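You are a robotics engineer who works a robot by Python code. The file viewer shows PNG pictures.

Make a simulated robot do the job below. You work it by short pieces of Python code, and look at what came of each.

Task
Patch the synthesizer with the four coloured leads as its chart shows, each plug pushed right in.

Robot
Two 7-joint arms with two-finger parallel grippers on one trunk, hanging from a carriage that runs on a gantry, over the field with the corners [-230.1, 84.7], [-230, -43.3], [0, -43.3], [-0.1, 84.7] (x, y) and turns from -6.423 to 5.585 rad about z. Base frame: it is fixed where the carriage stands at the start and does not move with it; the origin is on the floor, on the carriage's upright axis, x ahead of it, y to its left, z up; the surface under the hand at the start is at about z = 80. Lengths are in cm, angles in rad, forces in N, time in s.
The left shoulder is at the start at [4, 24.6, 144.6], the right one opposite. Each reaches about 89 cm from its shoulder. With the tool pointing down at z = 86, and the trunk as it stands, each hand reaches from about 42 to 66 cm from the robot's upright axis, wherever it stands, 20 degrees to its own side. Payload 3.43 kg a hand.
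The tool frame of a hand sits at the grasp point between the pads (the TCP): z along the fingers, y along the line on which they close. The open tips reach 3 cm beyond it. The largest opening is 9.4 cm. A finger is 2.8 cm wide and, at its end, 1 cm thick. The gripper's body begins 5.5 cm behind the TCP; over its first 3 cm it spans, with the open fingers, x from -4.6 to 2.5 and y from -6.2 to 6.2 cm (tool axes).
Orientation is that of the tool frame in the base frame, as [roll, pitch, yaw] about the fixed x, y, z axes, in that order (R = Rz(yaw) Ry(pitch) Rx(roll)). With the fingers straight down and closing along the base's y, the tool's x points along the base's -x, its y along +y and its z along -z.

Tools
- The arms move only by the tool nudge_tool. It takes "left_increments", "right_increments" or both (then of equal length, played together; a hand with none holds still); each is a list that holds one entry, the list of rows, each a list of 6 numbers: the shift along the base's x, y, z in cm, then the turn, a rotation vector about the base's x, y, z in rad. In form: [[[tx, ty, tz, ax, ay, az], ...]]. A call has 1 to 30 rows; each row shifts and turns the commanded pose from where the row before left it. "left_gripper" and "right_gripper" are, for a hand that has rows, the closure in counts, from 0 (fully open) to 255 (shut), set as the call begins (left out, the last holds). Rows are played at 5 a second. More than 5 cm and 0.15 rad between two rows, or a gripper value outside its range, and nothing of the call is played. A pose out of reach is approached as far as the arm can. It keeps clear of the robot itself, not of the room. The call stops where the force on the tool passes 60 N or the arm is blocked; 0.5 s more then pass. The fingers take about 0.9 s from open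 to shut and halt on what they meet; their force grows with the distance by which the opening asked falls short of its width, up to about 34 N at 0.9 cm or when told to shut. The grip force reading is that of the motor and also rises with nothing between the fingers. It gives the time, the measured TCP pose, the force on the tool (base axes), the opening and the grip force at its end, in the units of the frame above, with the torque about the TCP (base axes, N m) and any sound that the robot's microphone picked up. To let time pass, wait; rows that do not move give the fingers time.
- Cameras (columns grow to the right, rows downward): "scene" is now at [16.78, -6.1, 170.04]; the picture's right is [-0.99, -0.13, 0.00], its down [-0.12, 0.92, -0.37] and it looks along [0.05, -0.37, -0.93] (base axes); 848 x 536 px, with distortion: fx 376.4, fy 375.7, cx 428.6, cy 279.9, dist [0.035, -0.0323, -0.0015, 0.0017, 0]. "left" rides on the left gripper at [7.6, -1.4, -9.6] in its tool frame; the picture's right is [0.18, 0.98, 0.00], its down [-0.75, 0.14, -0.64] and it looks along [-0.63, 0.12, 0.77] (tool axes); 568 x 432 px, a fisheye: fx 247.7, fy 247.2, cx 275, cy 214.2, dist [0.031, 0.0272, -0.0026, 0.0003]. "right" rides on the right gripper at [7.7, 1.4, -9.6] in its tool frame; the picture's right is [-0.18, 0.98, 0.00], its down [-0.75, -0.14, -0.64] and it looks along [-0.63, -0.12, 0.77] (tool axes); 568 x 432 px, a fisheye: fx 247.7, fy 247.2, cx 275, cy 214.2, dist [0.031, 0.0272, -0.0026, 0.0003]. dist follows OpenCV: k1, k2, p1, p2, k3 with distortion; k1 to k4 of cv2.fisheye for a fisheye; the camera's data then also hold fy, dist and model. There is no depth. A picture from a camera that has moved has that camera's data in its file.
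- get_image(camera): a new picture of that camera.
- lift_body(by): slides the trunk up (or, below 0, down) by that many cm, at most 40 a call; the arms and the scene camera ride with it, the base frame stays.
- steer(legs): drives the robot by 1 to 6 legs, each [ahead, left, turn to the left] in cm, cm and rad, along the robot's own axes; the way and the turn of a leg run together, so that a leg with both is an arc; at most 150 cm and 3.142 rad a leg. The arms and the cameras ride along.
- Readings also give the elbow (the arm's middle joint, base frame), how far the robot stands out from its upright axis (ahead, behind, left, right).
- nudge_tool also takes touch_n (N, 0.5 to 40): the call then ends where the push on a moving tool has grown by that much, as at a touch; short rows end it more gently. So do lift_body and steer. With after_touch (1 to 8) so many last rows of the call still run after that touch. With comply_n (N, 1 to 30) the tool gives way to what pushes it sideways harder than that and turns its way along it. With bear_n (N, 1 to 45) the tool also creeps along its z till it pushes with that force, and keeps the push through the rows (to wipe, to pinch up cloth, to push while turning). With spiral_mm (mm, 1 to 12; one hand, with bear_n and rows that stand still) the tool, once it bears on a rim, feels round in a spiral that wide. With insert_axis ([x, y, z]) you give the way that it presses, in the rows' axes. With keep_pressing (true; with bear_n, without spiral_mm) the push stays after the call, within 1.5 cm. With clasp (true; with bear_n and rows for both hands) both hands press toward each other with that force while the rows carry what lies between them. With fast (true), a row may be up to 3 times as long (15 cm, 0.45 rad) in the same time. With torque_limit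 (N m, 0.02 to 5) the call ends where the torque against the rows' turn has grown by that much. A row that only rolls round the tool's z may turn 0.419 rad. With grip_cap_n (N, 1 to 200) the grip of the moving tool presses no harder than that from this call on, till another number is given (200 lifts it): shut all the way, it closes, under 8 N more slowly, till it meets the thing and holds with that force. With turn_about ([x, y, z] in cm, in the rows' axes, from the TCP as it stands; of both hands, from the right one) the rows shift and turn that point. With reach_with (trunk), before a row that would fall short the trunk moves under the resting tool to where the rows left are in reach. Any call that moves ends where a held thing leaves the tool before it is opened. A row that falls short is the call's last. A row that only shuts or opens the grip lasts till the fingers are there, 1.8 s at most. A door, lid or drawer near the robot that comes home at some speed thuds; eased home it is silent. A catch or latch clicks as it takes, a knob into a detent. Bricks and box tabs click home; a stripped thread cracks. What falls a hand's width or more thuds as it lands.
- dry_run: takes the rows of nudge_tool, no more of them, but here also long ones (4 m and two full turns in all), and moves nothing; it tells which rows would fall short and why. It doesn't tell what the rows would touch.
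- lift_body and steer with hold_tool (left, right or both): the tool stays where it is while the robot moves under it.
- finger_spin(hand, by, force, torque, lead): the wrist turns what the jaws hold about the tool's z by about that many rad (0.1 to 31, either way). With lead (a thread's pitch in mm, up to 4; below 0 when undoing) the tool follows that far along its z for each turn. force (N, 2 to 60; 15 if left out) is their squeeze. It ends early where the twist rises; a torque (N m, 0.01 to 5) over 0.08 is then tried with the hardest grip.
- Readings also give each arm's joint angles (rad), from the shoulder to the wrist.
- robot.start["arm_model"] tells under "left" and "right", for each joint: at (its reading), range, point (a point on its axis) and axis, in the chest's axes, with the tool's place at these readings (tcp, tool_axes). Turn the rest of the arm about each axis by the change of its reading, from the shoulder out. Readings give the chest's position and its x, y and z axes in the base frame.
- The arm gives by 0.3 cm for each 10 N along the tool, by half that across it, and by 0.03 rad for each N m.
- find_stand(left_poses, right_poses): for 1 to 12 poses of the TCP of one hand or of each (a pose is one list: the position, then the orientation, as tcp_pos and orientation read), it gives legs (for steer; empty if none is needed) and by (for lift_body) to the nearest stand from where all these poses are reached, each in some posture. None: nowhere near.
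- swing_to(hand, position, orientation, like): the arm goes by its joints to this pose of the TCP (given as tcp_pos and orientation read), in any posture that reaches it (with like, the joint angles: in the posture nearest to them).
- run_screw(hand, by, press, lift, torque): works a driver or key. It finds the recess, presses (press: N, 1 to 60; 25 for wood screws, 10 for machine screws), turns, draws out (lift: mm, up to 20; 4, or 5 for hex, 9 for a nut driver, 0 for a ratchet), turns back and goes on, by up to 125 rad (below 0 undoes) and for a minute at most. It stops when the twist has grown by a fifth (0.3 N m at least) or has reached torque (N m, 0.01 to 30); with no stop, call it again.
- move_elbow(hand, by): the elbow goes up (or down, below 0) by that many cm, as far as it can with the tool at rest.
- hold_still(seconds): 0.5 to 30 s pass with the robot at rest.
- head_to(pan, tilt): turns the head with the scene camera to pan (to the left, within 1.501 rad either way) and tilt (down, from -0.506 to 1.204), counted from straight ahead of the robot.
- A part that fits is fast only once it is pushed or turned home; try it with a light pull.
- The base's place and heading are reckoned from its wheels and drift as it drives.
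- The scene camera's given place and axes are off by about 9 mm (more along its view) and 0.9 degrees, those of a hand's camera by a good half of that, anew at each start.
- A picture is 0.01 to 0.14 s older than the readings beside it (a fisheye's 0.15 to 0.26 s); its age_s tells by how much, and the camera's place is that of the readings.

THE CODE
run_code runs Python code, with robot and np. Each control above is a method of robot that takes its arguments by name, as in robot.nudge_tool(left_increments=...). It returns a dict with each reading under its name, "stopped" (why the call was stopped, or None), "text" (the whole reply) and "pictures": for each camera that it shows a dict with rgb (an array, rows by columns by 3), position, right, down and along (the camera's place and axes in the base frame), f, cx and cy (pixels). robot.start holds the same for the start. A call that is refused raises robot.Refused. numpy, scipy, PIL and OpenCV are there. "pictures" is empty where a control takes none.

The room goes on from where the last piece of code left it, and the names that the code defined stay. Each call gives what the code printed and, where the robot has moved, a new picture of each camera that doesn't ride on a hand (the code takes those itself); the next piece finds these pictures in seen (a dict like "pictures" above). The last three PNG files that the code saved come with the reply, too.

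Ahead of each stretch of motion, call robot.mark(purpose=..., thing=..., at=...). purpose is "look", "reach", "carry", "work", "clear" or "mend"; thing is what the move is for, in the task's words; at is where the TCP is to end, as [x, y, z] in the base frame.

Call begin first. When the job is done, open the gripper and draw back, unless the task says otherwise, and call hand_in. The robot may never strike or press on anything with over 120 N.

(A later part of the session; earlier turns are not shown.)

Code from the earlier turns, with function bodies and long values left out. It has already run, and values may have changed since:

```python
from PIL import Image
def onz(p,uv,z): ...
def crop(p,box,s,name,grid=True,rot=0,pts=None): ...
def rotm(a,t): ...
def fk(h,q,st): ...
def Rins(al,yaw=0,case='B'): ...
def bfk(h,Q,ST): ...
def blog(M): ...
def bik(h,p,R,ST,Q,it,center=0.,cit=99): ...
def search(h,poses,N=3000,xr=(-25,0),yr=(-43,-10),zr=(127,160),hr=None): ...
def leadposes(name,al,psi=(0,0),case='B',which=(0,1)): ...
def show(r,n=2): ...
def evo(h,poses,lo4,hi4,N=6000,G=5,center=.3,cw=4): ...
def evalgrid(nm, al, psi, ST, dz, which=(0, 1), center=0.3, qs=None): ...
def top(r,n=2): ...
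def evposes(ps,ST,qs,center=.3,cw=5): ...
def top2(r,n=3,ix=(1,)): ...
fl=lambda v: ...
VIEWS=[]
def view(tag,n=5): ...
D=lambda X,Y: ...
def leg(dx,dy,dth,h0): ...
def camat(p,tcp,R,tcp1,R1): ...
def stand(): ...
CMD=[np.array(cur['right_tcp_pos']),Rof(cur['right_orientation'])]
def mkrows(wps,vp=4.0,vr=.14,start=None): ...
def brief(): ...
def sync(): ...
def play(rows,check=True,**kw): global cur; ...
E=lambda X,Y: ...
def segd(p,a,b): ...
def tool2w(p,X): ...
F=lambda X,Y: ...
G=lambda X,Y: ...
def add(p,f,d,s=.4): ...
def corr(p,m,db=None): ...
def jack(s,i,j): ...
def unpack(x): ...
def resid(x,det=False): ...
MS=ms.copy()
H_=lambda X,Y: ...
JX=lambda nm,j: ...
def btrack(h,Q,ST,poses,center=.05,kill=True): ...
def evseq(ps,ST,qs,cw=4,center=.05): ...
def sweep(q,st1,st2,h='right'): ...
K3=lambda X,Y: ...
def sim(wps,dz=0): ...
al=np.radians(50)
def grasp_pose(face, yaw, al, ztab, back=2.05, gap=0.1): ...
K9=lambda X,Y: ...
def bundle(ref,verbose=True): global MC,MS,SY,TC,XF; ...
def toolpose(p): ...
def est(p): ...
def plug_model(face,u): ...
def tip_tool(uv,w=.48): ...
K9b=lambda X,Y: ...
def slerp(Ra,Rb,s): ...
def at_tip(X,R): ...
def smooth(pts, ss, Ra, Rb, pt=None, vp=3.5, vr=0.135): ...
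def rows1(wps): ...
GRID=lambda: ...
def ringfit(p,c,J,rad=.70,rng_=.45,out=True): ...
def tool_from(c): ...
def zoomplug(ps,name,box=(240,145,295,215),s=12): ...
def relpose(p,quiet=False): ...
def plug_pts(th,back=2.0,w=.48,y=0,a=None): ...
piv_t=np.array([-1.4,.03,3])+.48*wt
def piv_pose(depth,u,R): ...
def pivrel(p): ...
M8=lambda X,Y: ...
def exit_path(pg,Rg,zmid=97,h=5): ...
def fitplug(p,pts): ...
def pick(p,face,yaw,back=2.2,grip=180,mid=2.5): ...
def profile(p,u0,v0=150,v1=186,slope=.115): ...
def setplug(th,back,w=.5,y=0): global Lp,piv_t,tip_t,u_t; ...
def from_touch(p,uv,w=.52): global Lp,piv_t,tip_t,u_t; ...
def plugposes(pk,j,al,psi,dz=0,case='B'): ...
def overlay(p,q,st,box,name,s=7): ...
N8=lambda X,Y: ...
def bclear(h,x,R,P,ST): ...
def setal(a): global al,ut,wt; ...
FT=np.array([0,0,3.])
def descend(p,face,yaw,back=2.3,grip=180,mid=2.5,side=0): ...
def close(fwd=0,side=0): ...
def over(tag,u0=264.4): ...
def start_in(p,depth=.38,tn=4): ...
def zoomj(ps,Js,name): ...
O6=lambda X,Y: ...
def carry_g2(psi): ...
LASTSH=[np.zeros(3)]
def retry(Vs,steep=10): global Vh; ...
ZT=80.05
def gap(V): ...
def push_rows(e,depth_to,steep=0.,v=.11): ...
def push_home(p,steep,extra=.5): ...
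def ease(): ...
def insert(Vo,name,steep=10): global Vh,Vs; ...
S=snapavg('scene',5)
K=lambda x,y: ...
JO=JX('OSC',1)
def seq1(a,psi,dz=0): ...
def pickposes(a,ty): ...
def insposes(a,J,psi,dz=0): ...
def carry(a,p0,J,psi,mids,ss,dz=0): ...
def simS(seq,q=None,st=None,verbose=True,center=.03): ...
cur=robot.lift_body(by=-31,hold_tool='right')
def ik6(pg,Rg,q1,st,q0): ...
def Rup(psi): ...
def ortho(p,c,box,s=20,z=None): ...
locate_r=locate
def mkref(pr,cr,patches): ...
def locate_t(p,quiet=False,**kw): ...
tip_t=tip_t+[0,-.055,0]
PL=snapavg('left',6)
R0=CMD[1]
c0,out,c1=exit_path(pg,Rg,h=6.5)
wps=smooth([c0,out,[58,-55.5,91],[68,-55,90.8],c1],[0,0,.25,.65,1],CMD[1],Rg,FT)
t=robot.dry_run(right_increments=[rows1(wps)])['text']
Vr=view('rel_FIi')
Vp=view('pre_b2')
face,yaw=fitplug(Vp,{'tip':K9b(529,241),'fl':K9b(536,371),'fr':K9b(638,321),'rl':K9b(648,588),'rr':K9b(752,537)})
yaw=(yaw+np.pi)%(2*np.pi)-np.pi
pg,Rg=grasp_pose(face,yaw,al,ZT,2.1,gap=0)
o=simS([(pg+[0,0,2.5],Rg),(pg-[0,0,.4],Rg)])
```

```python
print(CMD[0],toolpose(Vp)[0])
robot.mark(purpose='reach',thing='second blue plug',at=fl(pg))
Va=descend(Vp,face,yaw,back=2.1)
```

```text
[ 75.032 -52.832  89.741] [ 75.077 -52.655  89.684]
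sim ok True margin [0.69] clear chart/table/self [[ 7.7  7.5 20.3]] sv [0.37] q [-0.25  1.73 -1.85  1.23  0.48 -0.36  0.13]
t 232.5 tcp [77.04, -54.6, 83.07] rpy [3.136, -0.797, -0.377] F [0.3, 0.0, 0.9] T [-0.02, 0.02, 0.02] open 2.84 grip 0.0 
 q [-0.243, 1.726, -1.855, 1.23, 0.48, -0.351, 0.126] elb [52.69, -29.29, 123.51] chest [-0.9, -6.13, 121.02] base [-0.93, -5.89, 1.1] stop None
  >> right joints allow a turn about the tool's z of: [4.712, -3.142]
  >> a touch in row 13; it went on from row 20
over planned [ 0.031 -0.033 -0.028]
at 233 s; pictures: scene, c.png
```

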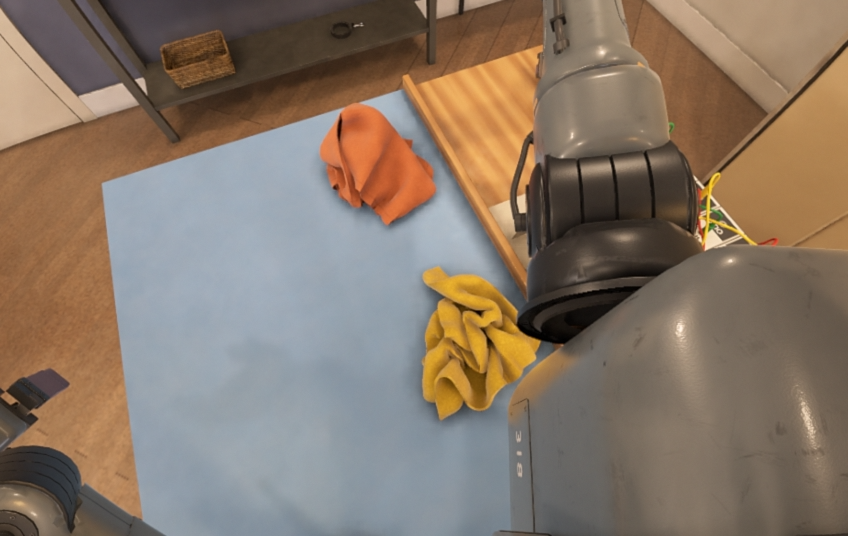

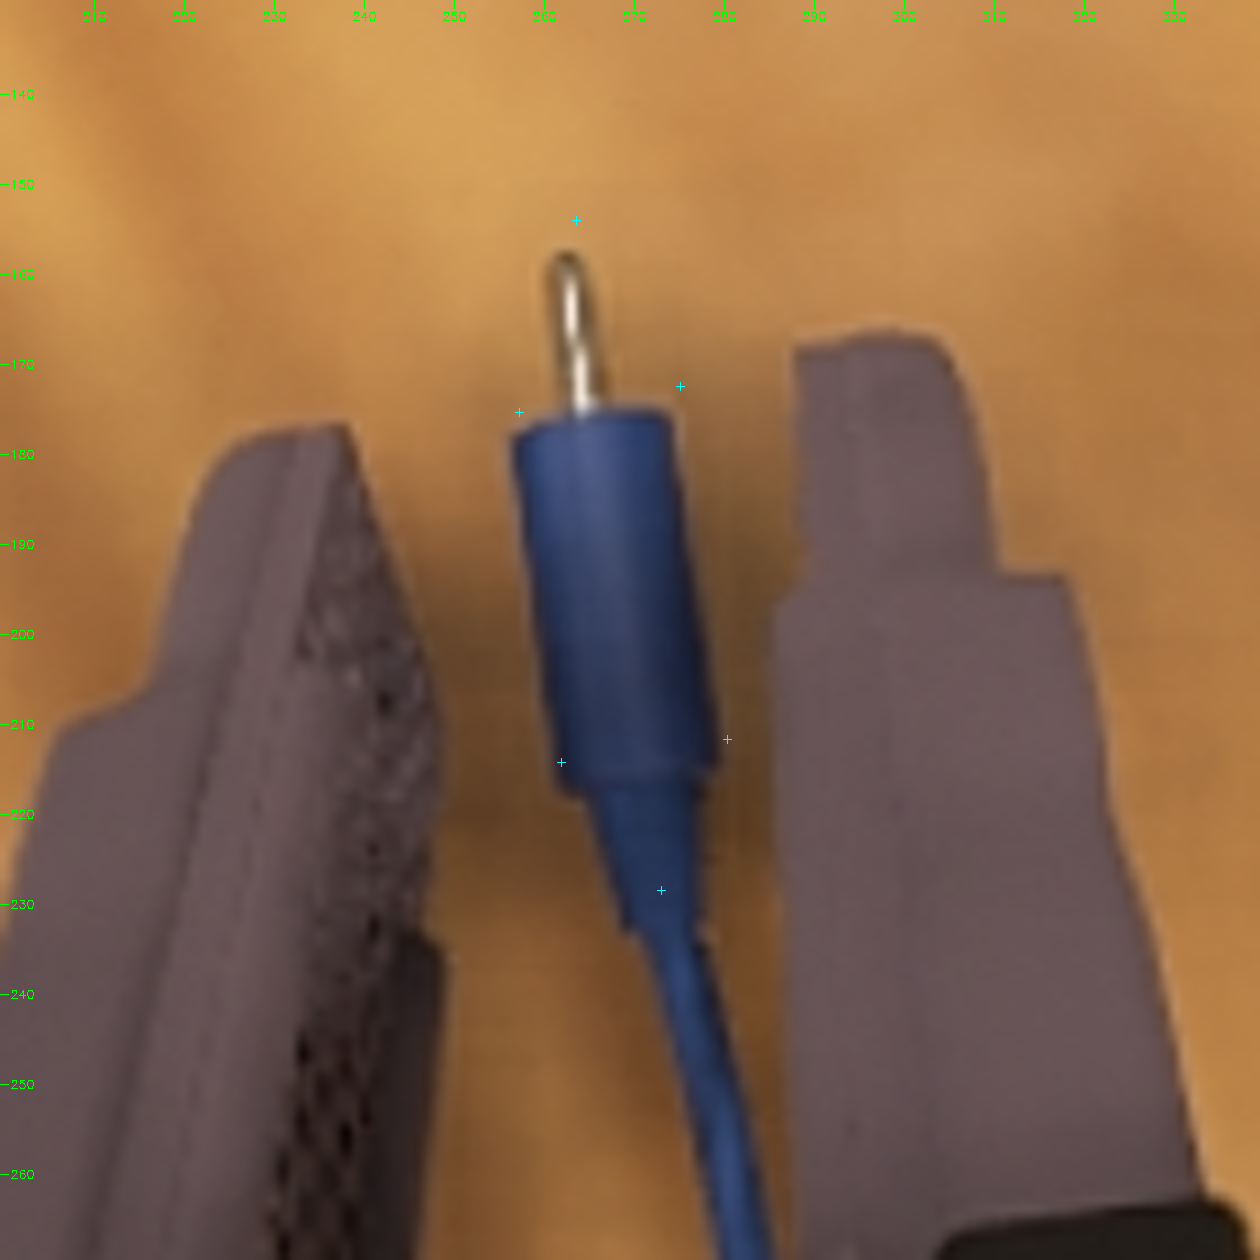

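```python
Vg=close(fwd=-.13);profile(Vg,264.0)
zoomplug([VIEWS[63],VIEWS[74],Vg],'c.png',box=(245,135,285,225),s=11)
setplug(0,2.0,.66,.02)
print([((toolpose(v)[0]+toolpose(v)[1]@[-1.4,0,3])[2].round(2),(v['tcp']+v['R']@[-1.4,0,3])[2].round(2)) for v in (Va,Vg)])
```

```text
t 232.9 tcp [77.03, -54.58, 83.29] rpy [3.135, -0.797, -0.381] F [-0.1, -0.6, -0.6] T [0.01, -0.02, -0.02] open 2.84 grip 0.0 
 q [-0.243, 1.731, -1.854, 1.237, 0.482, -0.353, 0.124] elb [52.77, -29.51, 123.46] chest [-0.9, -6.13, 121.02] base [-0.93, -5.89, 1.1] stop None
  >> right joints allow a turn about the tool's z of: [4.712, -3.142]
t 233.7 tcp [77.04, -54.57, 83.29] rpy [3.135, -0.797, -0.381] F [-0.9, -0.2, -0.1] T [0.0, -0.02, 0.03] open 1.05 grip 34.7 
 q [-0.243, 1.731, -1.854, 1.237, 0.482, -0.353, 0.124] elb [52.77, -29.51, 123.46] chest [-0.9, -6.13, 121.02] base [-0.93, -5.89, 1.1] stop None
  >> right joints allow a turn about the tool's z of: [4.712, -3.142]
v [150, 151, 152, 153, 154, 155, 156, 157, 158, 159, 160, 161, 162, 163, 164, 165, 166, 167, 168, 169, 170, 171, 172, 173, 174, 175, 176, 177, 178, 179, 180, 181, 182, 183, 184, 185]
   [208, 208, 208, 207, 207, 206, 183, 142, 184, 204, 205, 197, 183, 167, 161, 174, 205, 213, 209, 203, 198, 194, 177, 216, 122, 67, 65, 65, 63, 62, 60, 58, 56, 55, 53, 51]
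   [156, 157, 156, 156, 156, 158, 142, 111, 160, 184, 185, 176, 160, 143, 138, 151, 183, 191, 189, 184, 179, 174, 158, 203, 119, 71, 73, 74, 71, 70, 67, 65, 63, 61, 59, 56]
   [90, 91, 90, 90, 92, 97, 91, 71, 128, 156, 158, 149, 132, 115, 109, 121, 156, 166, 166, 162, 158, 151, 136, 190, 125, 93, 102, 104, 100, 98, 94, 91, 88, 85, 82, 79]
model tip px [264.138 156.022] edge [265.063 173.689]
[(np.float64(80.06), np.float64(79.97)), (np.float64(80.27), np.float64(80.19))]
at 234 s; pictures: scene, c.png
```

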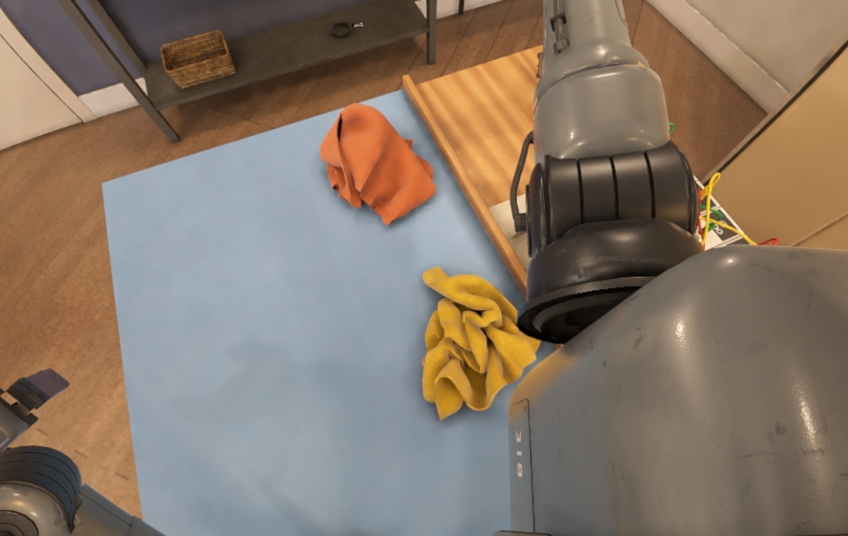

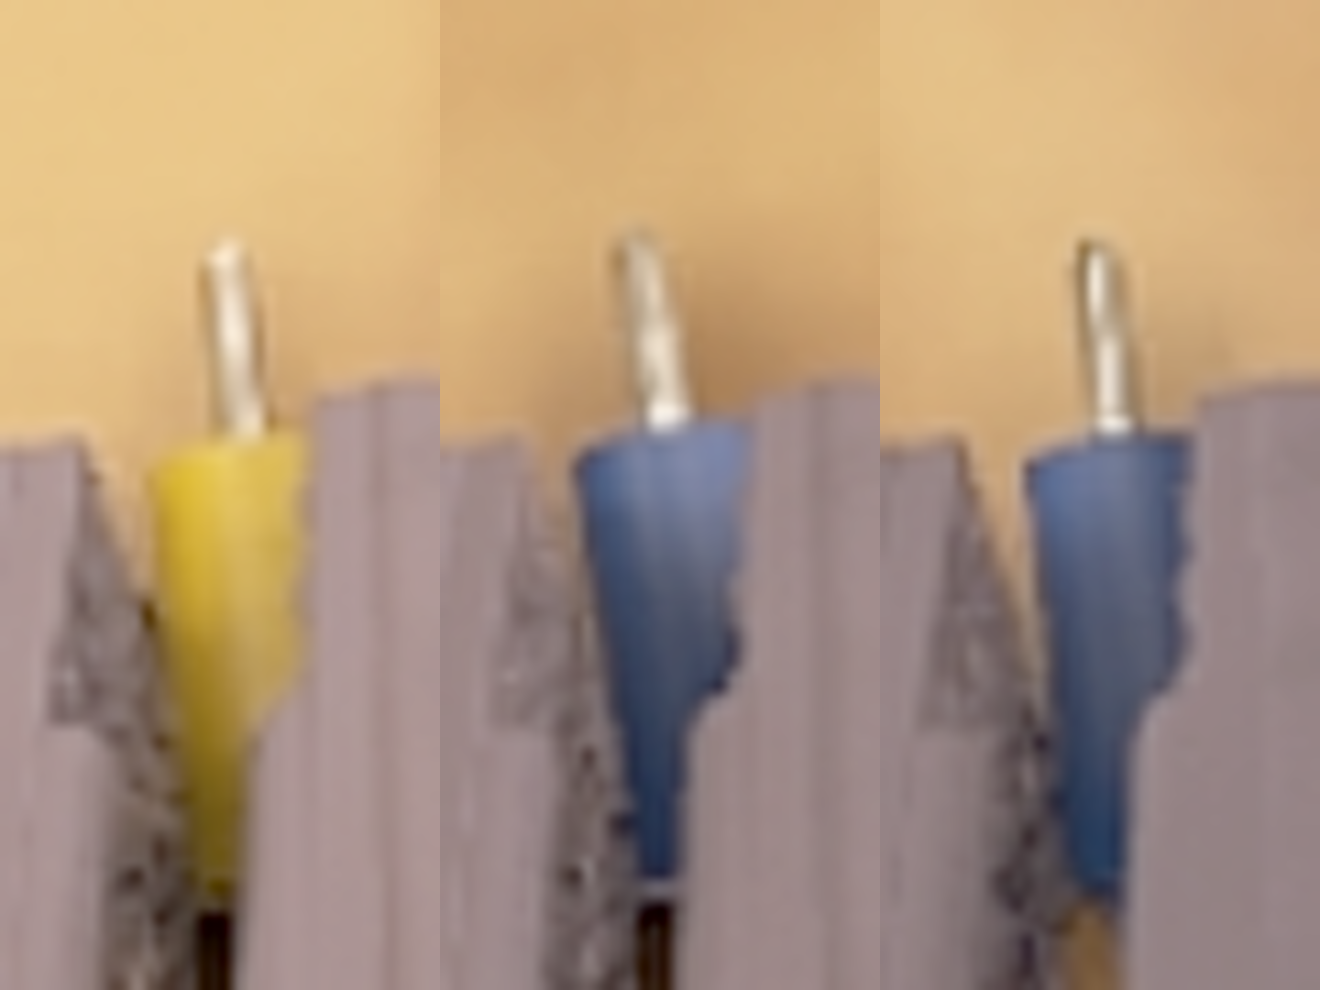

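```python
setal(45.7);setplug(.5,2.0,.53,.02);Jt=JO
q0=np.array(cur['right_joint angles']);s0=stand();res_=[]
def plan(up,dth,psi,X1,verbose=False):
    s1=s0+[0,0,up,0];s2=s1+[0,0,0,dth];x,R,_,_=fk('right',q0,s1);t0_=x+R@tip_t
    R1=Rins(al+np.radians(1),psi-dth);X1=np.array(X1,float)
    w1=smooth([t0_,(t0_+X1)/2+[0,-1,0],X1],[0,.5,1],R,R1,vp=3.2)
    o1=simS(w1,q=q0,st=s1,verbose=False);q1=o1[-1][4];sw=sweep(q1,s1,s2)
    x,R,_,_=fk('right',q1,s2);t1=x+R@tip_t;Ri=Rins(al+np.radians(1),psi);Rs=Ri@rotm([0,1,0],.17)
    w2=[(at_tip(Jt+[0,-1,5],Ri),Ri),(at_tip(Jt-[0,0,.6],Ri),Ri),(Jt+[0,0,1.5]-Rs@piv_t,Rs)]
    o2=simS(w2,q=q1,st=s2,verbose=False);o=o1+o2
    print(up,dth,psi,'t1',t1.round(0),'err',max(v[0] for v in o).round(3),'margin',min(v[1] for v in o).round(2),'clear',np.minimum(np.min([v[2] for v in o],0),sw[0]).round(1),'sv',min(v[3] for v in o1).round(2),min(v[3] for v in o2).round(2),o2[1][4].round(2))
for up in(17,):
    for dth,X1 in((-.5,[43,-51,98]),(-.6,[46,-48,98]),(-.7,[48,-46,98]),(-.8,[52,-44,98])):
        for psi in(.3,.5,.7): plan(up,dth,psi,X1)
```

```text
model tip px [264.36  156.455] edge [265.363 174.263]
17 -0.5 0.3 t1 [ 36. -54.  95.] err 0.856 margin 0.0 clear [ 8.   8.  13.1] sv 0.07 0.1 [-1.    1.19 -1.29  0.92  1.24  0.93  0.7 ]
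17 -0.5 0.5 t1 [ 18. -71.  93.] err 0.437 margin 0.0 clear [16.   9.8 20.8] sv 0.07 0.1 [-0.75  1.31 -1.62  1.05  1.13  0.88  0.46]
17 -0.5 0.7 t1 [ 14. -71.  97.] err 0.22 margin 0.0 clear [16.   9.8 20.8] sv 0.06 0.08 [-0.29  1.41 -2.08  1.2   0.91  0.85  0.17]
17 -0.6 0.3 t1 [ 24. -65.  91.] err 0.459 margin 0.0 clear [11.5  9.8 18.4] sv 0.06 0.1 [-0.9   1.37 -1.31  1.11  1.05  0.94  0.54]
17 -0.6 0.5 t1 [ 11. -73.  96.] err 0.343 margin 0.0 clear [15.6  9.8 20.9] sv 0.04 0.09 [-0.47  1.47 -1.74  1.22  0.84  0.93  0.27]
17 -0.6 0.7 t1 [ 14. -67.  98.] err 0.0 margin 0.47 clear [14.1  9.8 20.9] sv 0.08 0.13 [-0.52  1.57 -1.52  1.36  0.35  0.94 -0.18]
17 -0.7 0.3 t1 [  7. -76.  95.] err 0.455 margin 0.0 clear [15.3  9.8 20.9] sv 0.03 0.1 [-0.62  1.51 -1.47  1.24  0.82  0.96  0.4 ]
17 -0.7 0.5 t1 [ 11. -68.  98.] err 0.0 margin 0.2 clear [13.4  9.8 20.9] sv 0.04 0.09 [-0.51  1.6  -1.44  1.35  0.38  0.99 -0.01]
17 -0.7 0.7 t1 [ 11. -68.  98.] err 0.0 margin 0.39 clear [12.3  9.8 20.9] sv 0.19 0.21 [-0.76  1.65 -1.08  1.42  0.04  0.94 -0.35]
17 -0.8 0.3 t1 [  9. -70.  98.] err 0.0 margin 0.01 clear [13.7  9.8 21. ] sv 0.07 0.06 [-0.48  1.62 -1.37  1.35  0.4   1.01  0.15]
17 -0.8 0.5 t1 [  9. -70.  98.] err 0.0 margin 0.29 clear [12.6  9.8 20.9] sv 0.1 0.15 [-0.86  1.67 -0.91  1.4   0.1   0.99 -0.16]
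17 -0.8 0.7 t1 [  9. -70.  98.] err 0.0 margin 0.08 clear [11.6  9.8 20.9] sv 0.25 0.15 [-1.08  1.74 -0.65  1.44 -0.11  0.93 -0.4 ]
at 234 s; pictures: none, as the robot has not moved
```

```python
for up in(17,21):
    for dth,X1 in((-.68,[50,-44,98]),(-.75,[51,-43,98])):
        for psi in(.65,.8): plan(up,dth,psi,X1)
```

```text
17 -0.68 0.65 t1 [ 15. -68.  98.] err 0.0 margin 0.47 clear [11.6  9.8 20.9] sv 0.16 0.19 [-0.68  1.63 -1.22  1.39  0.17  0.96 -0.24]
17 -0.68 0.8 t1 [ 15. -68.  98.] err 0.0 margin 0.3 clear [10.9  9.2 20.9] sv 0.26 0.2 [-0.85  1.66 -0.98  1.44 -0.04  0.9  -0.45]
17 -0.75 0.65 t1 [ 12. -68.  98.] err 0.0 margin 0.3 clear [10.8  9.8 20.9] sv 0.22 0.18 [-0.86  1.67 -0.93  1.42 -0.01  0.95 -0.33]
17 -0.75 0.8 t1 [ 12. -68.  98.] err 0.0 margin 0.12 clear [10.1  9.2 20.9] sv 0.29 0.15 [-1.03  1.72 -0.72  1.45 -0.15  0.89 -0.49]
21 -0.68 0.65 t1 [ 15. -68.  98.] err 0.0 margin 0.55 clear [11.6  9.8 20.9] sv 0.13 0.17 [-0.53  1.5  -1.26  1.27 -0.02  0.97 -0.35]
21 -0.68 0.8 t1 [ 15. -68.  98.] err 0.0 margin 0.32 clear [10.9  9.2 20.9] sv 0.23 0.15 [-0.71  1.5  -0.93  1.29 -0.37  0.89 -0.66]
21 -0.75 0.65 t1 [ 12. -68.  98.] err 0.0 margin 0.28 clear [10.8  9.8 20.9] sv 0.19 0.11 [-0.7   1.5  -0.85  1.26 -0.43  0.94 -0.61]
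21 -0.75 0.8 t1 [ 12. -68.  98.] err 0.065 margin 0.0 clear [10.1  9.1 20.9] sv 0.25 0.06 [-0.81  1.43 -0.53  1.23 -0.85  0.79 -0.95]
at 234 s; pictures: none, as the robot has not moved
```

```python
dth=-.66;psi=.75;X1=np.array([50.5,-46.5,98]);plan(17,dth,psi,X1)
Ri=Rins(al+np.radians(1),psi)
robot.mark(purpose='carry',thing='second blue plug to OSC OUT',at=fl(at_tip(Jt+[0,0,.9],Ri)))
cur=robot.lift_body(by=17);sync();brief();assert not cur['stopped']
t0_=CMD[0]+CMD[1]@tip_t;R1=Rins(al+np.radians(1),psi-dth)
w1=smooth([t0_,(t0_+X1)/2+[0,-1,0],X1],[0,.5,1],CMD[1],R1,vp=3.2)
o=simS(w1,verbose=False);assert np.min([v[2] for v in o])>6
play(rows1(w1))
Vm=view('mid_b2',3);crop(Vm,(0,0,568,432),2,'a.png',rot=2,grid=False)
```

```text
17 -0.66 0.75 t1 [ 15. -70.  98.] err 0.0 margin 0.34 clear [13.4  9.7 20.9] sv 0.13 0.19 [-0.81  1.64 -1.09  1.42  0.09  0.92 -0.35]
t 236.4 tcp [76.9, -54.51, 100.03] rpy [3.135, -0.797, -0.381] F [-0.1, 0.5, -0.7] T [0.02, 0.01, 0.01] open 1.05 grip 33.6 
 q [-0.251, 1.726, -1.85, 1.234, 0.483, -0.356, 0.127] elb [52.68, -29.47, 140.12] chest [-0.92, -6.06, 137.99] base [-0.93, -5.89, 1.1] stop None
t 239.2 tcp [53.0, -47.06, 102.93] rpy [-3.13, 0.753, -0.156] F [-0.2, -0.9, -0.1] T [-0.03, -0.01, -0.01] open 1.05 grip 34.0 
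 q [-0.445, 1.751, -1.784, 1.192, 0.805, 1.206, 0.07] elb [53.15, -28.36, 141.24] chest [-0.91, -6.08, 137.99] base [-0.93, -5.89, 1.1] stop None
  >> right joints allow a turn about the tool's z of: [4.538, -3.491]
at 240 s; pictures: scene, a.png
```

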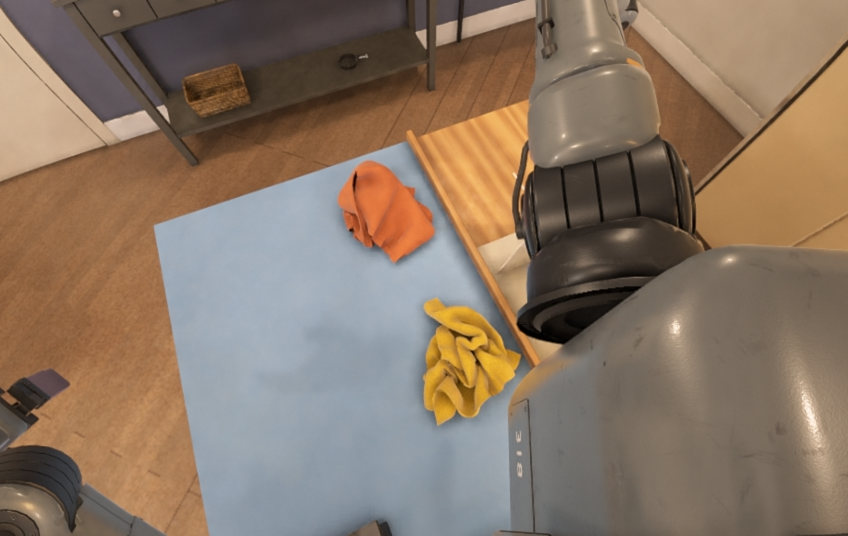

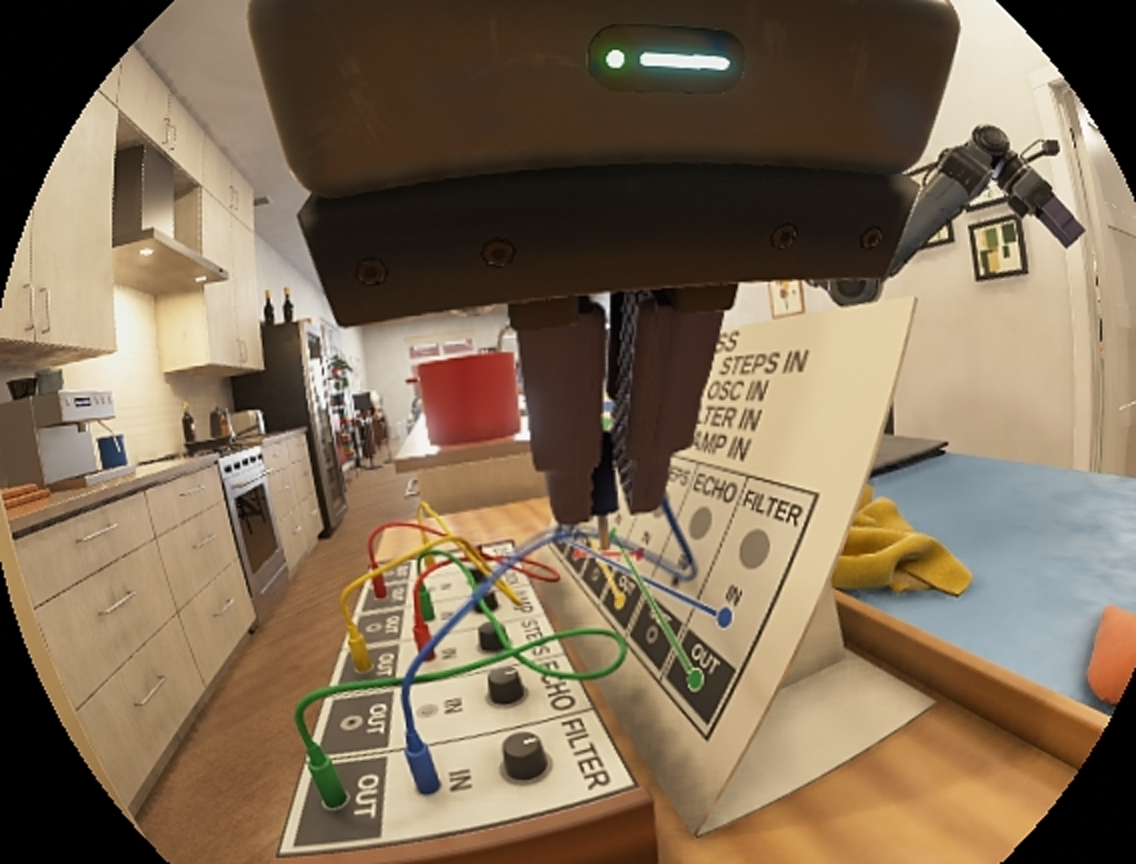

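```python
Vm=view('mid_b2',3);crop(Vm,(130,0,460,290),3.5,'a.png',rot=2,grid=False)
zoomplug([Vg,Vm],'c.png',box=(245,135,285,225),s=9)
```

```text
at 240 s; pictures: a.png, c.png
```

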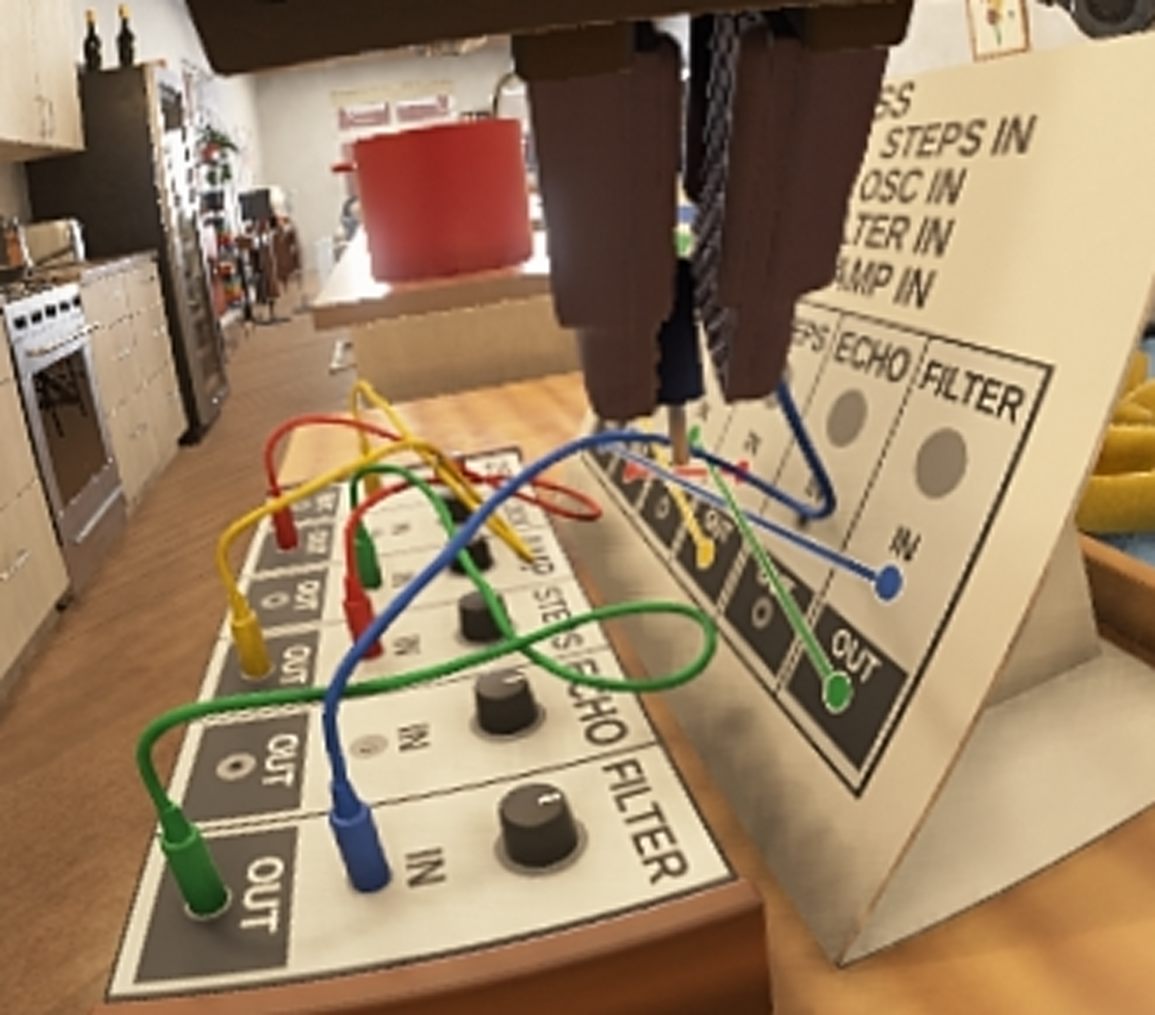

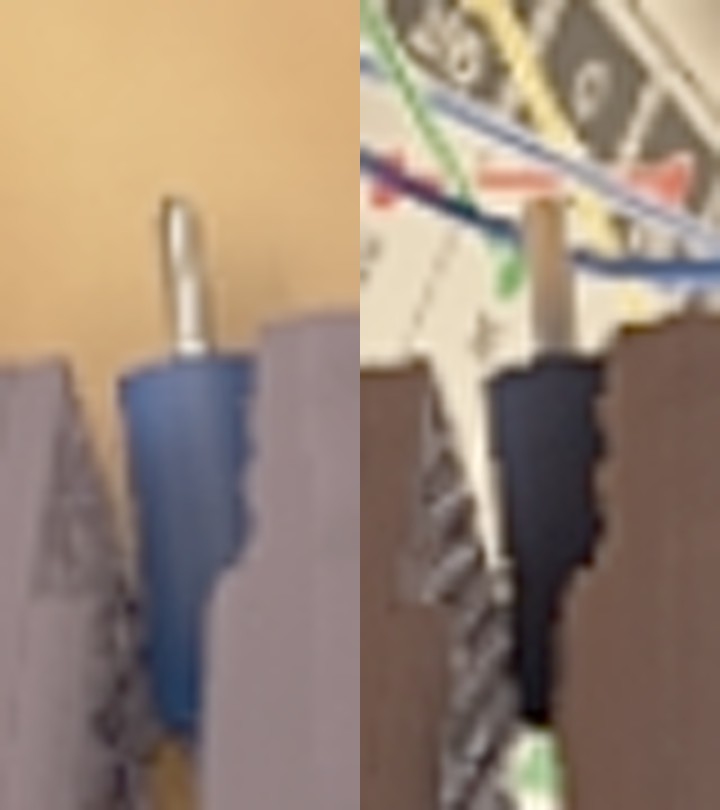

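```python
cur=robot.steer(legs=[[0,0,dth]]);sync();brief();assert not cur['stopped']
Vm=view('turned_b2',3);crop(Vm,(0,0,568,432),2,'a.png',rot=2,grid=False)
zoomplug([Vg,Vm],'c.png',box=(245,135,285,225),s=9)
locate=locate_r;LASTSH[0]=np.zeros(3);relpose(Vm)
```

```text
t 241.7 tcp [16.09, -71.59, 102.84] rpy [-3.136, 0.753, -0.832] F [0.0, 0.4, 0.4] T [-0.02, -0.04, -0.02] open 1.05 grip 34.2 
 q [-0.459, 1.754, -1.768, 1.196, 0.796, 1.204, 0.068] elb [27.85, -57.17, 141.03] chest [-0.93, -6.09, 137.99] base [-0.67, -6.16, 0.422] stop None
rings [('OSo', 0.94), ('AMo', 0.93)] rms 0.02 shift [0.109 0.028 0.113]
tip-jack [ 2.14  -9.838 12.684] axis [ 0.015 -0.013 -1.   ]
at 242 s; pictures: scene, a.png, c.png
```

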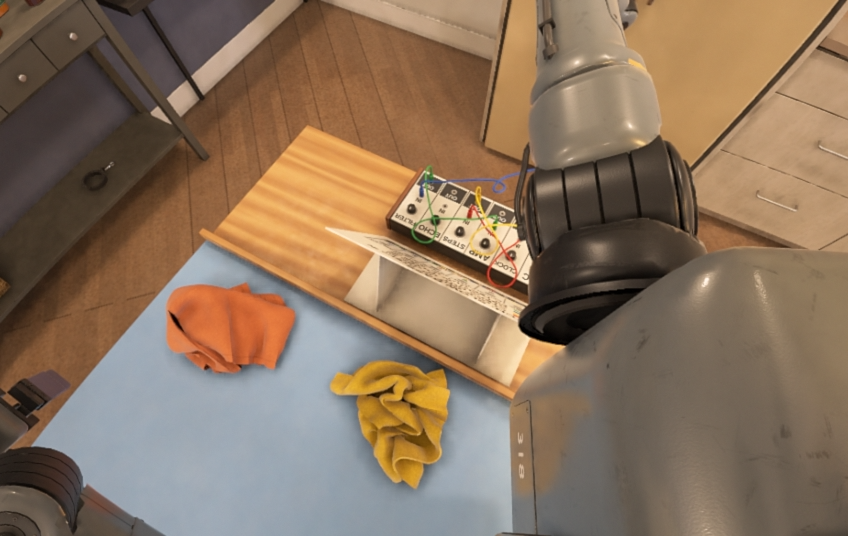

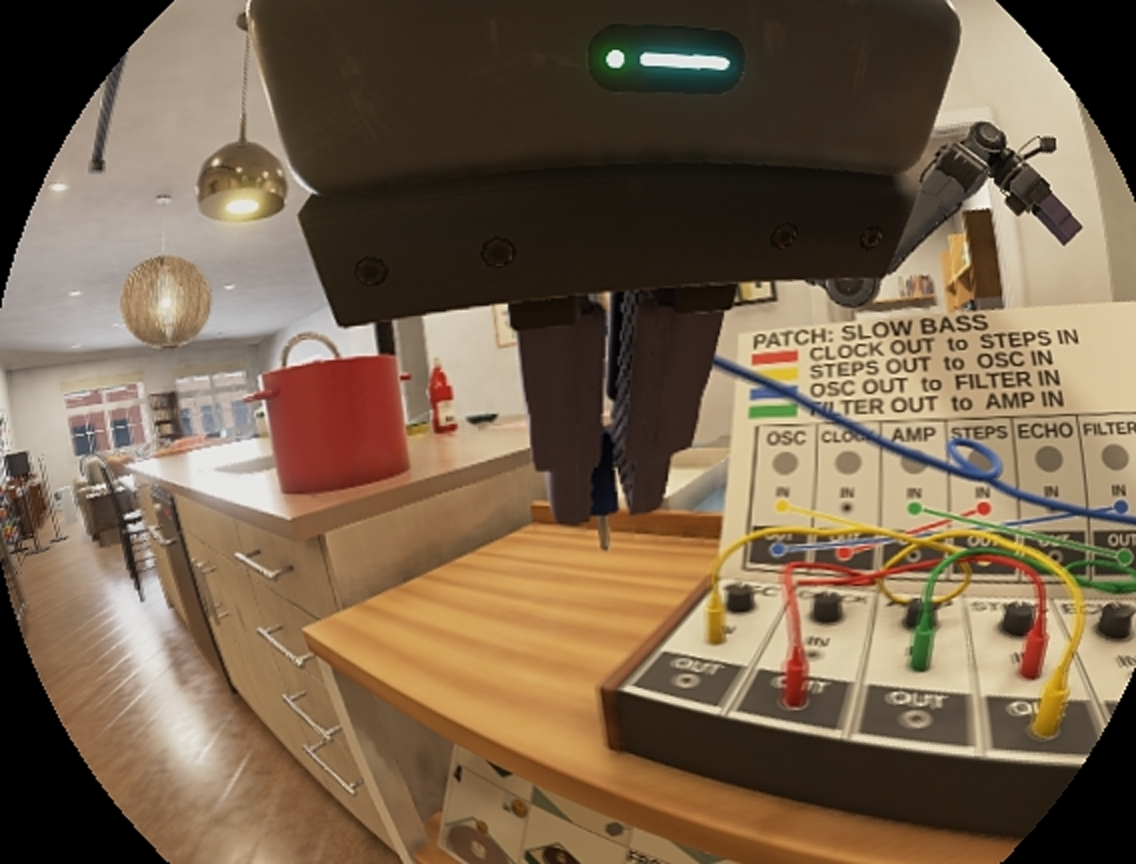

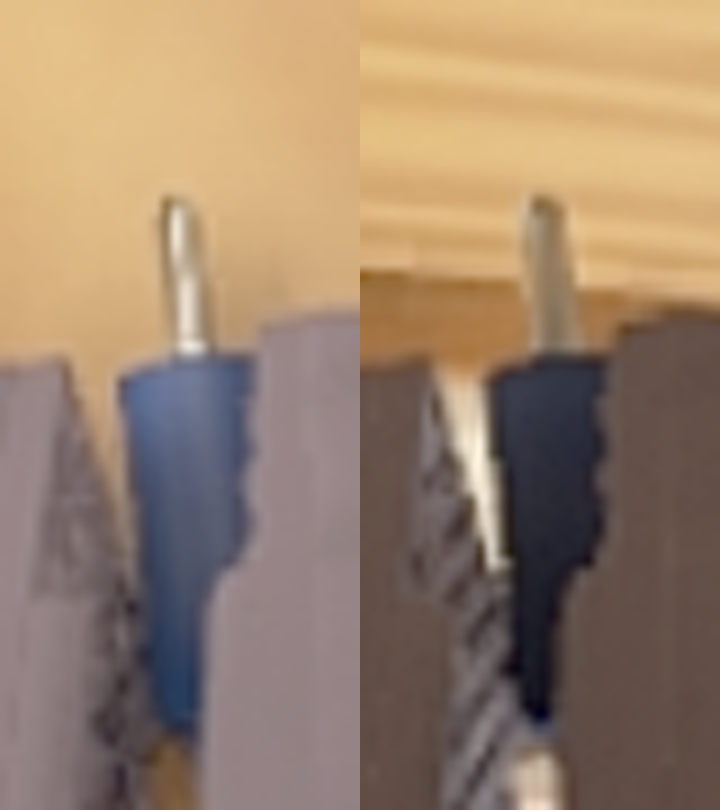

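```python
t0_=CMD[0]+CMD[1]@tip_t;Ri=Rins(al+np.radians(.5),.72)
wps=smooth([t0_,Jt+[.2,-2.5,5],Jt+[0,0,1.5]],[0,.7,1],CMD[1],Ri,vp=2.5)+[(at_tip(Jt+[0,0,.9],Ri),Ri)]
o=simS(wps,verbose=False);assert np.min([v[2] for v in o])>6
play(rows1(wps)+[[0]*6])
Vo=over('over_OSo',264.4)
```

```text
t 244.0 tcp [14.66, -61.85, 91.32] rpy [-3.142, 0.763, -0.845] F [0.5, 0.4, -0.6] T [-0.01, -0.04, -0.03] open 1.05 grip 33.9 
 q [-0.799, 1.677, -1.138, 1.435, 0.175, 0.946, -0.288] elb [28.47, -56.92, 137.71] chest [-0.91, -6.06, 137.99] base [-0.67, -6.15, 0.422] stop None
  >> right joints allow a turn about the tool's z of: [3.316, -2.793]
rings [('OSo', 0.96), ('AMo', 0.99)] rms 0.03 shift [0.06  0.076 0.043]
tip-jack [ 0.492 -0.1    1.131] axis [ 0.008 -0.009 -1.   ]
v [150, 151, 152, 153, 154, 155, 156, 157, 158, 159, 160, 161, 162, 163, 164, 165, 166, 167, 168, 169, 170, 171, 172, 173, 174, 175, 176, 177, 178, 179, 180, 181, 182, 183, 184, 185]
   [108, 221, 187, 129, 172, 165, 81, 84, 71, 68, 71, 75, 78, 84, 92, 98, 103, 107, 109, 109, 108, 107, 105, 97, 44, 18, 18, 18, 18, 17, 17, 15, 15, 13, 12, 11]
   [93, 206, 173, 118, 162, 154, 69, 71, 59, 56, 58, 62, 63, 68, 75, 81, 85, 88, 91, 90, 89, 89, 88, 83, 38, 17, 20, 20, 20, 19, 18, 16, 15, 14, 12, 11]
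   [70, 178, 146, 92, 140, 134, 51, 53, 41, 39, 41, 43, 43, 47, 54, 59, 62, 65, 67, 67, 66, 66, 67, 68, 34, 22, 29, 30, 30, 28, 26, 24, 22, 21, 19, 18]
at 244 s; pictures: scene, a.png, c.png
```

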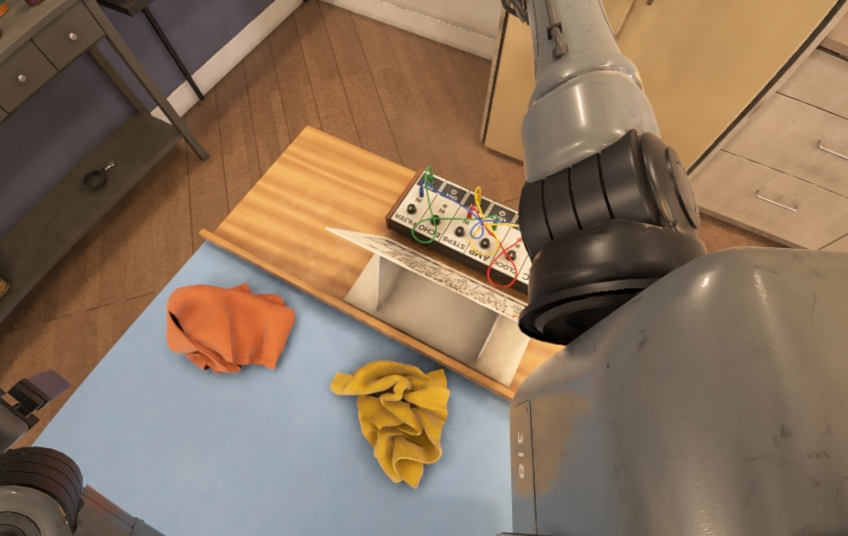

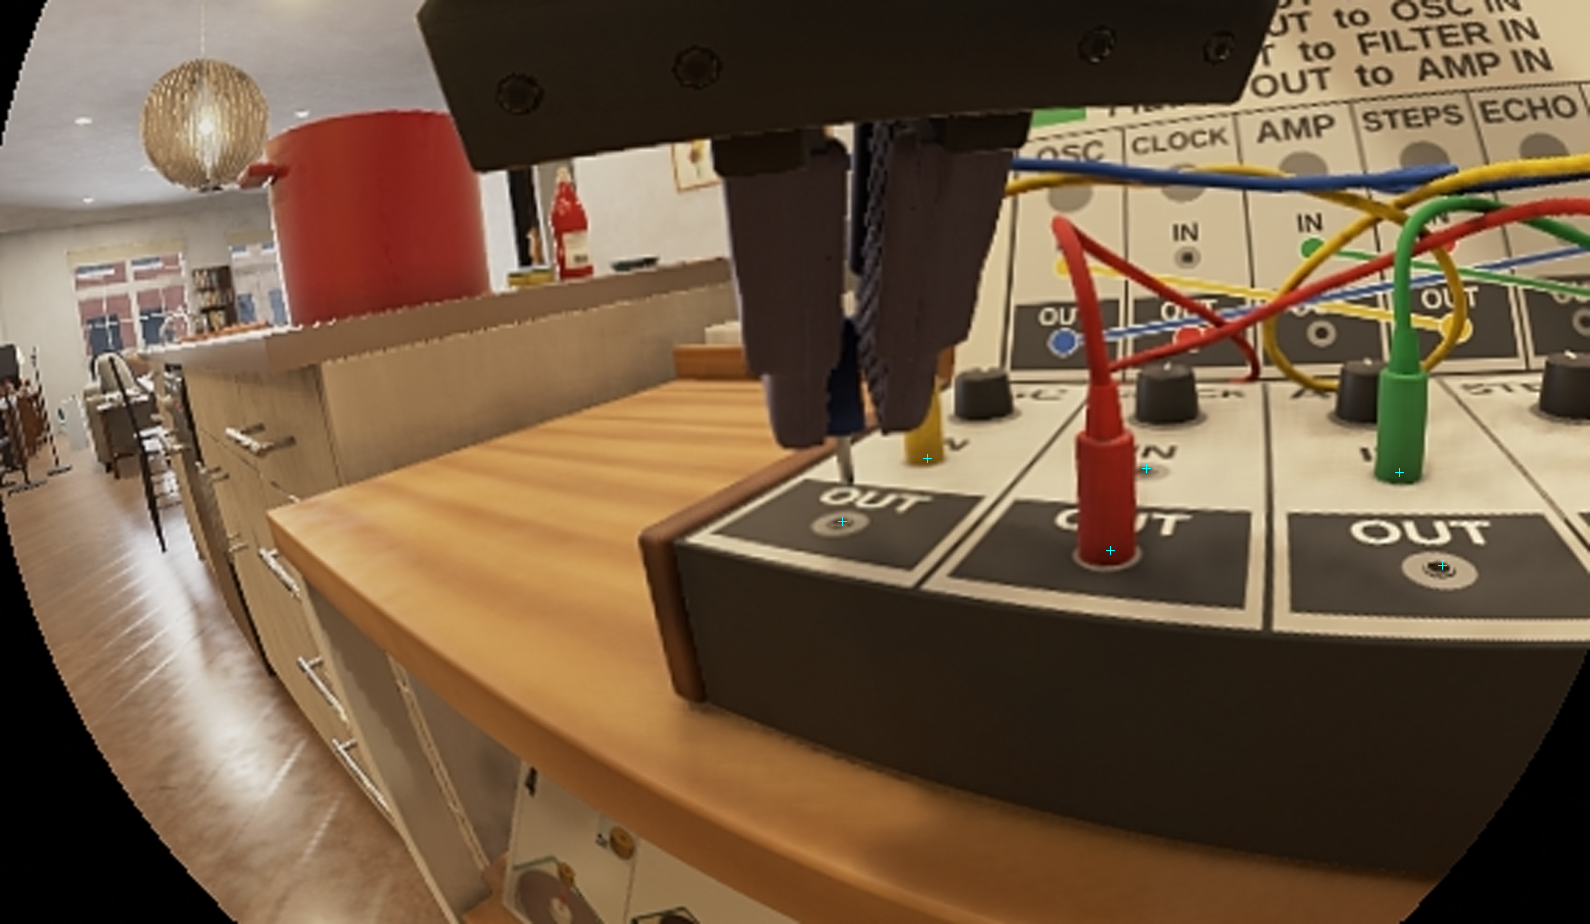

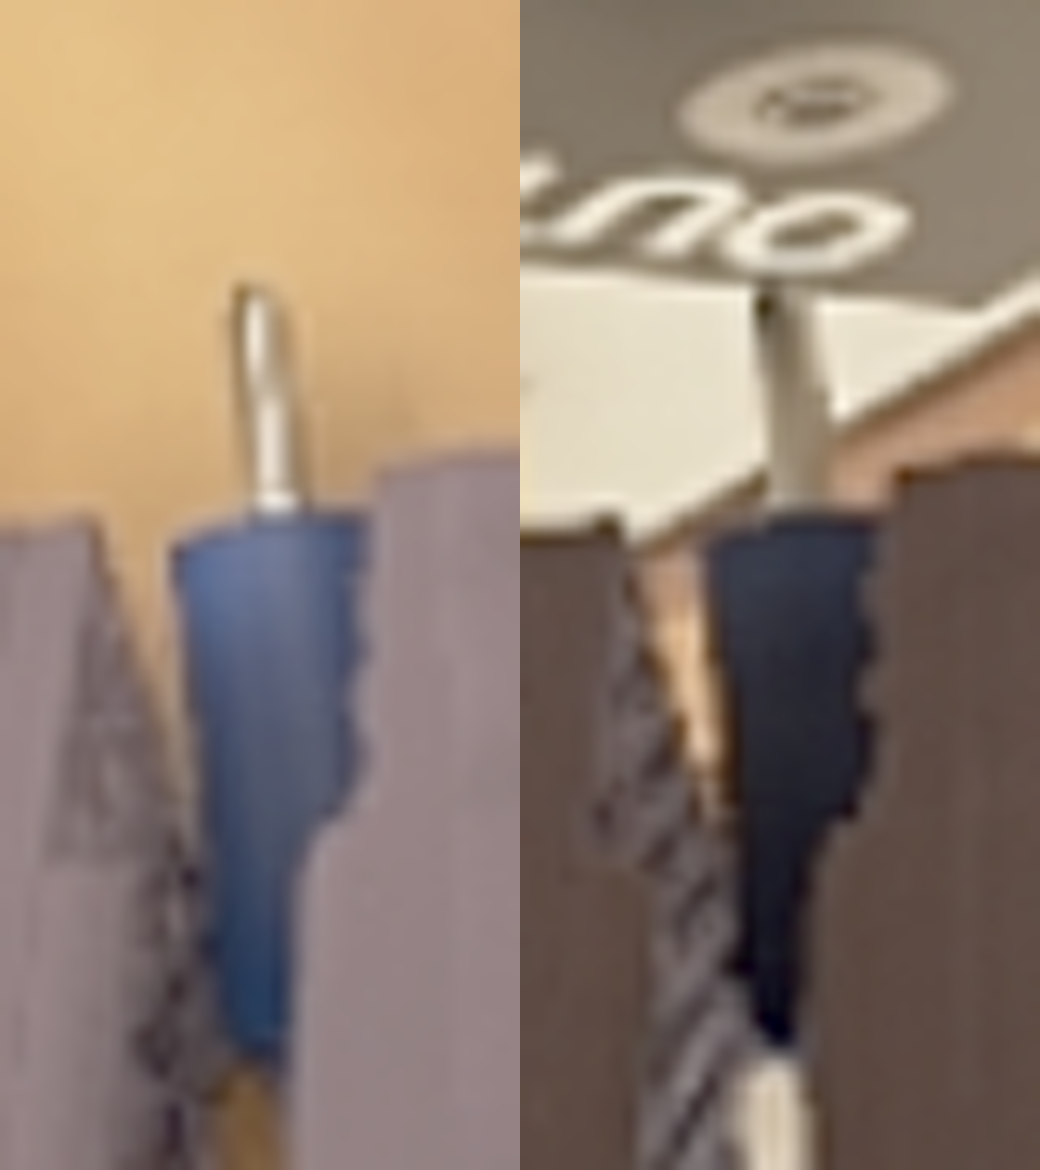

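```python
cO=locate_r(Vo);sv_=LASTSH[0].copy()
Vref=VIEWS[32];LASTSH[0]=np.array([.2,-.1,.15]);cR=locate_r(Vref)
box=(9,30,-64,-53)
A=ortho(Vref,cR,box,40);B=ortho(Vo,cO,box,40)
Image.fromarray(np.vstack([A,B,np.stack([A[:,:,1],B[:,:,1],B[:,:,1]],2)]).astype(np.uint8)).save('a.png')
P2=[(14.6,17.6,-62.35,-60.3),(14.9,17.0,-58.6,-56.9),(21.2,24.2,-62.35,-60.3),(21.3,24,-58.6,-56.6),(24.3,27.8,-61.2,-57.8)]
LASTSH[0]=sv_;REF=mkref(Vref,cR,P2)
try:
    c=locate_t(Vo);t,R=tool_from(c);print('by earlier view',t+R@tip_t-Jt)
except Exception as e:print('fail',e)
LASTSH[0]=sv_;REF=mkref(Vo,cO,P2);c=locate_t(Vo);t,R=tool_from(c);print('by rings',t+R@tip_t-Jt)
```

```text
rings [('OSo', 0.97), ('AMo', 0.99)] rms 0.03 shift [0.05  0.075 0.039]
rings [('OSi', 0.95), ('OSo', 0.99), ('CLi', 0.96), ('AMi', 0.96), ('AMo', 0.99), ('STo', 0.99), ('ECi', 0.95), ('ECo', 0.99), ('FIi', 0.93)] rms 0.15 shift [ 0.081 -0.107  0.058]
ncc [0.98 0.75 0.99 0.99 0.96] shift [0.058 0.031 0.041]
by earlier view [ 0.482 -0.138  1.155]
ncc [0.99 0.99 0.99 0.99 0.98] shift [0.047 0.069 0.033]
by rings [ 0.48  -0.103  1.127]
at 244 s; pictures: a.png
```

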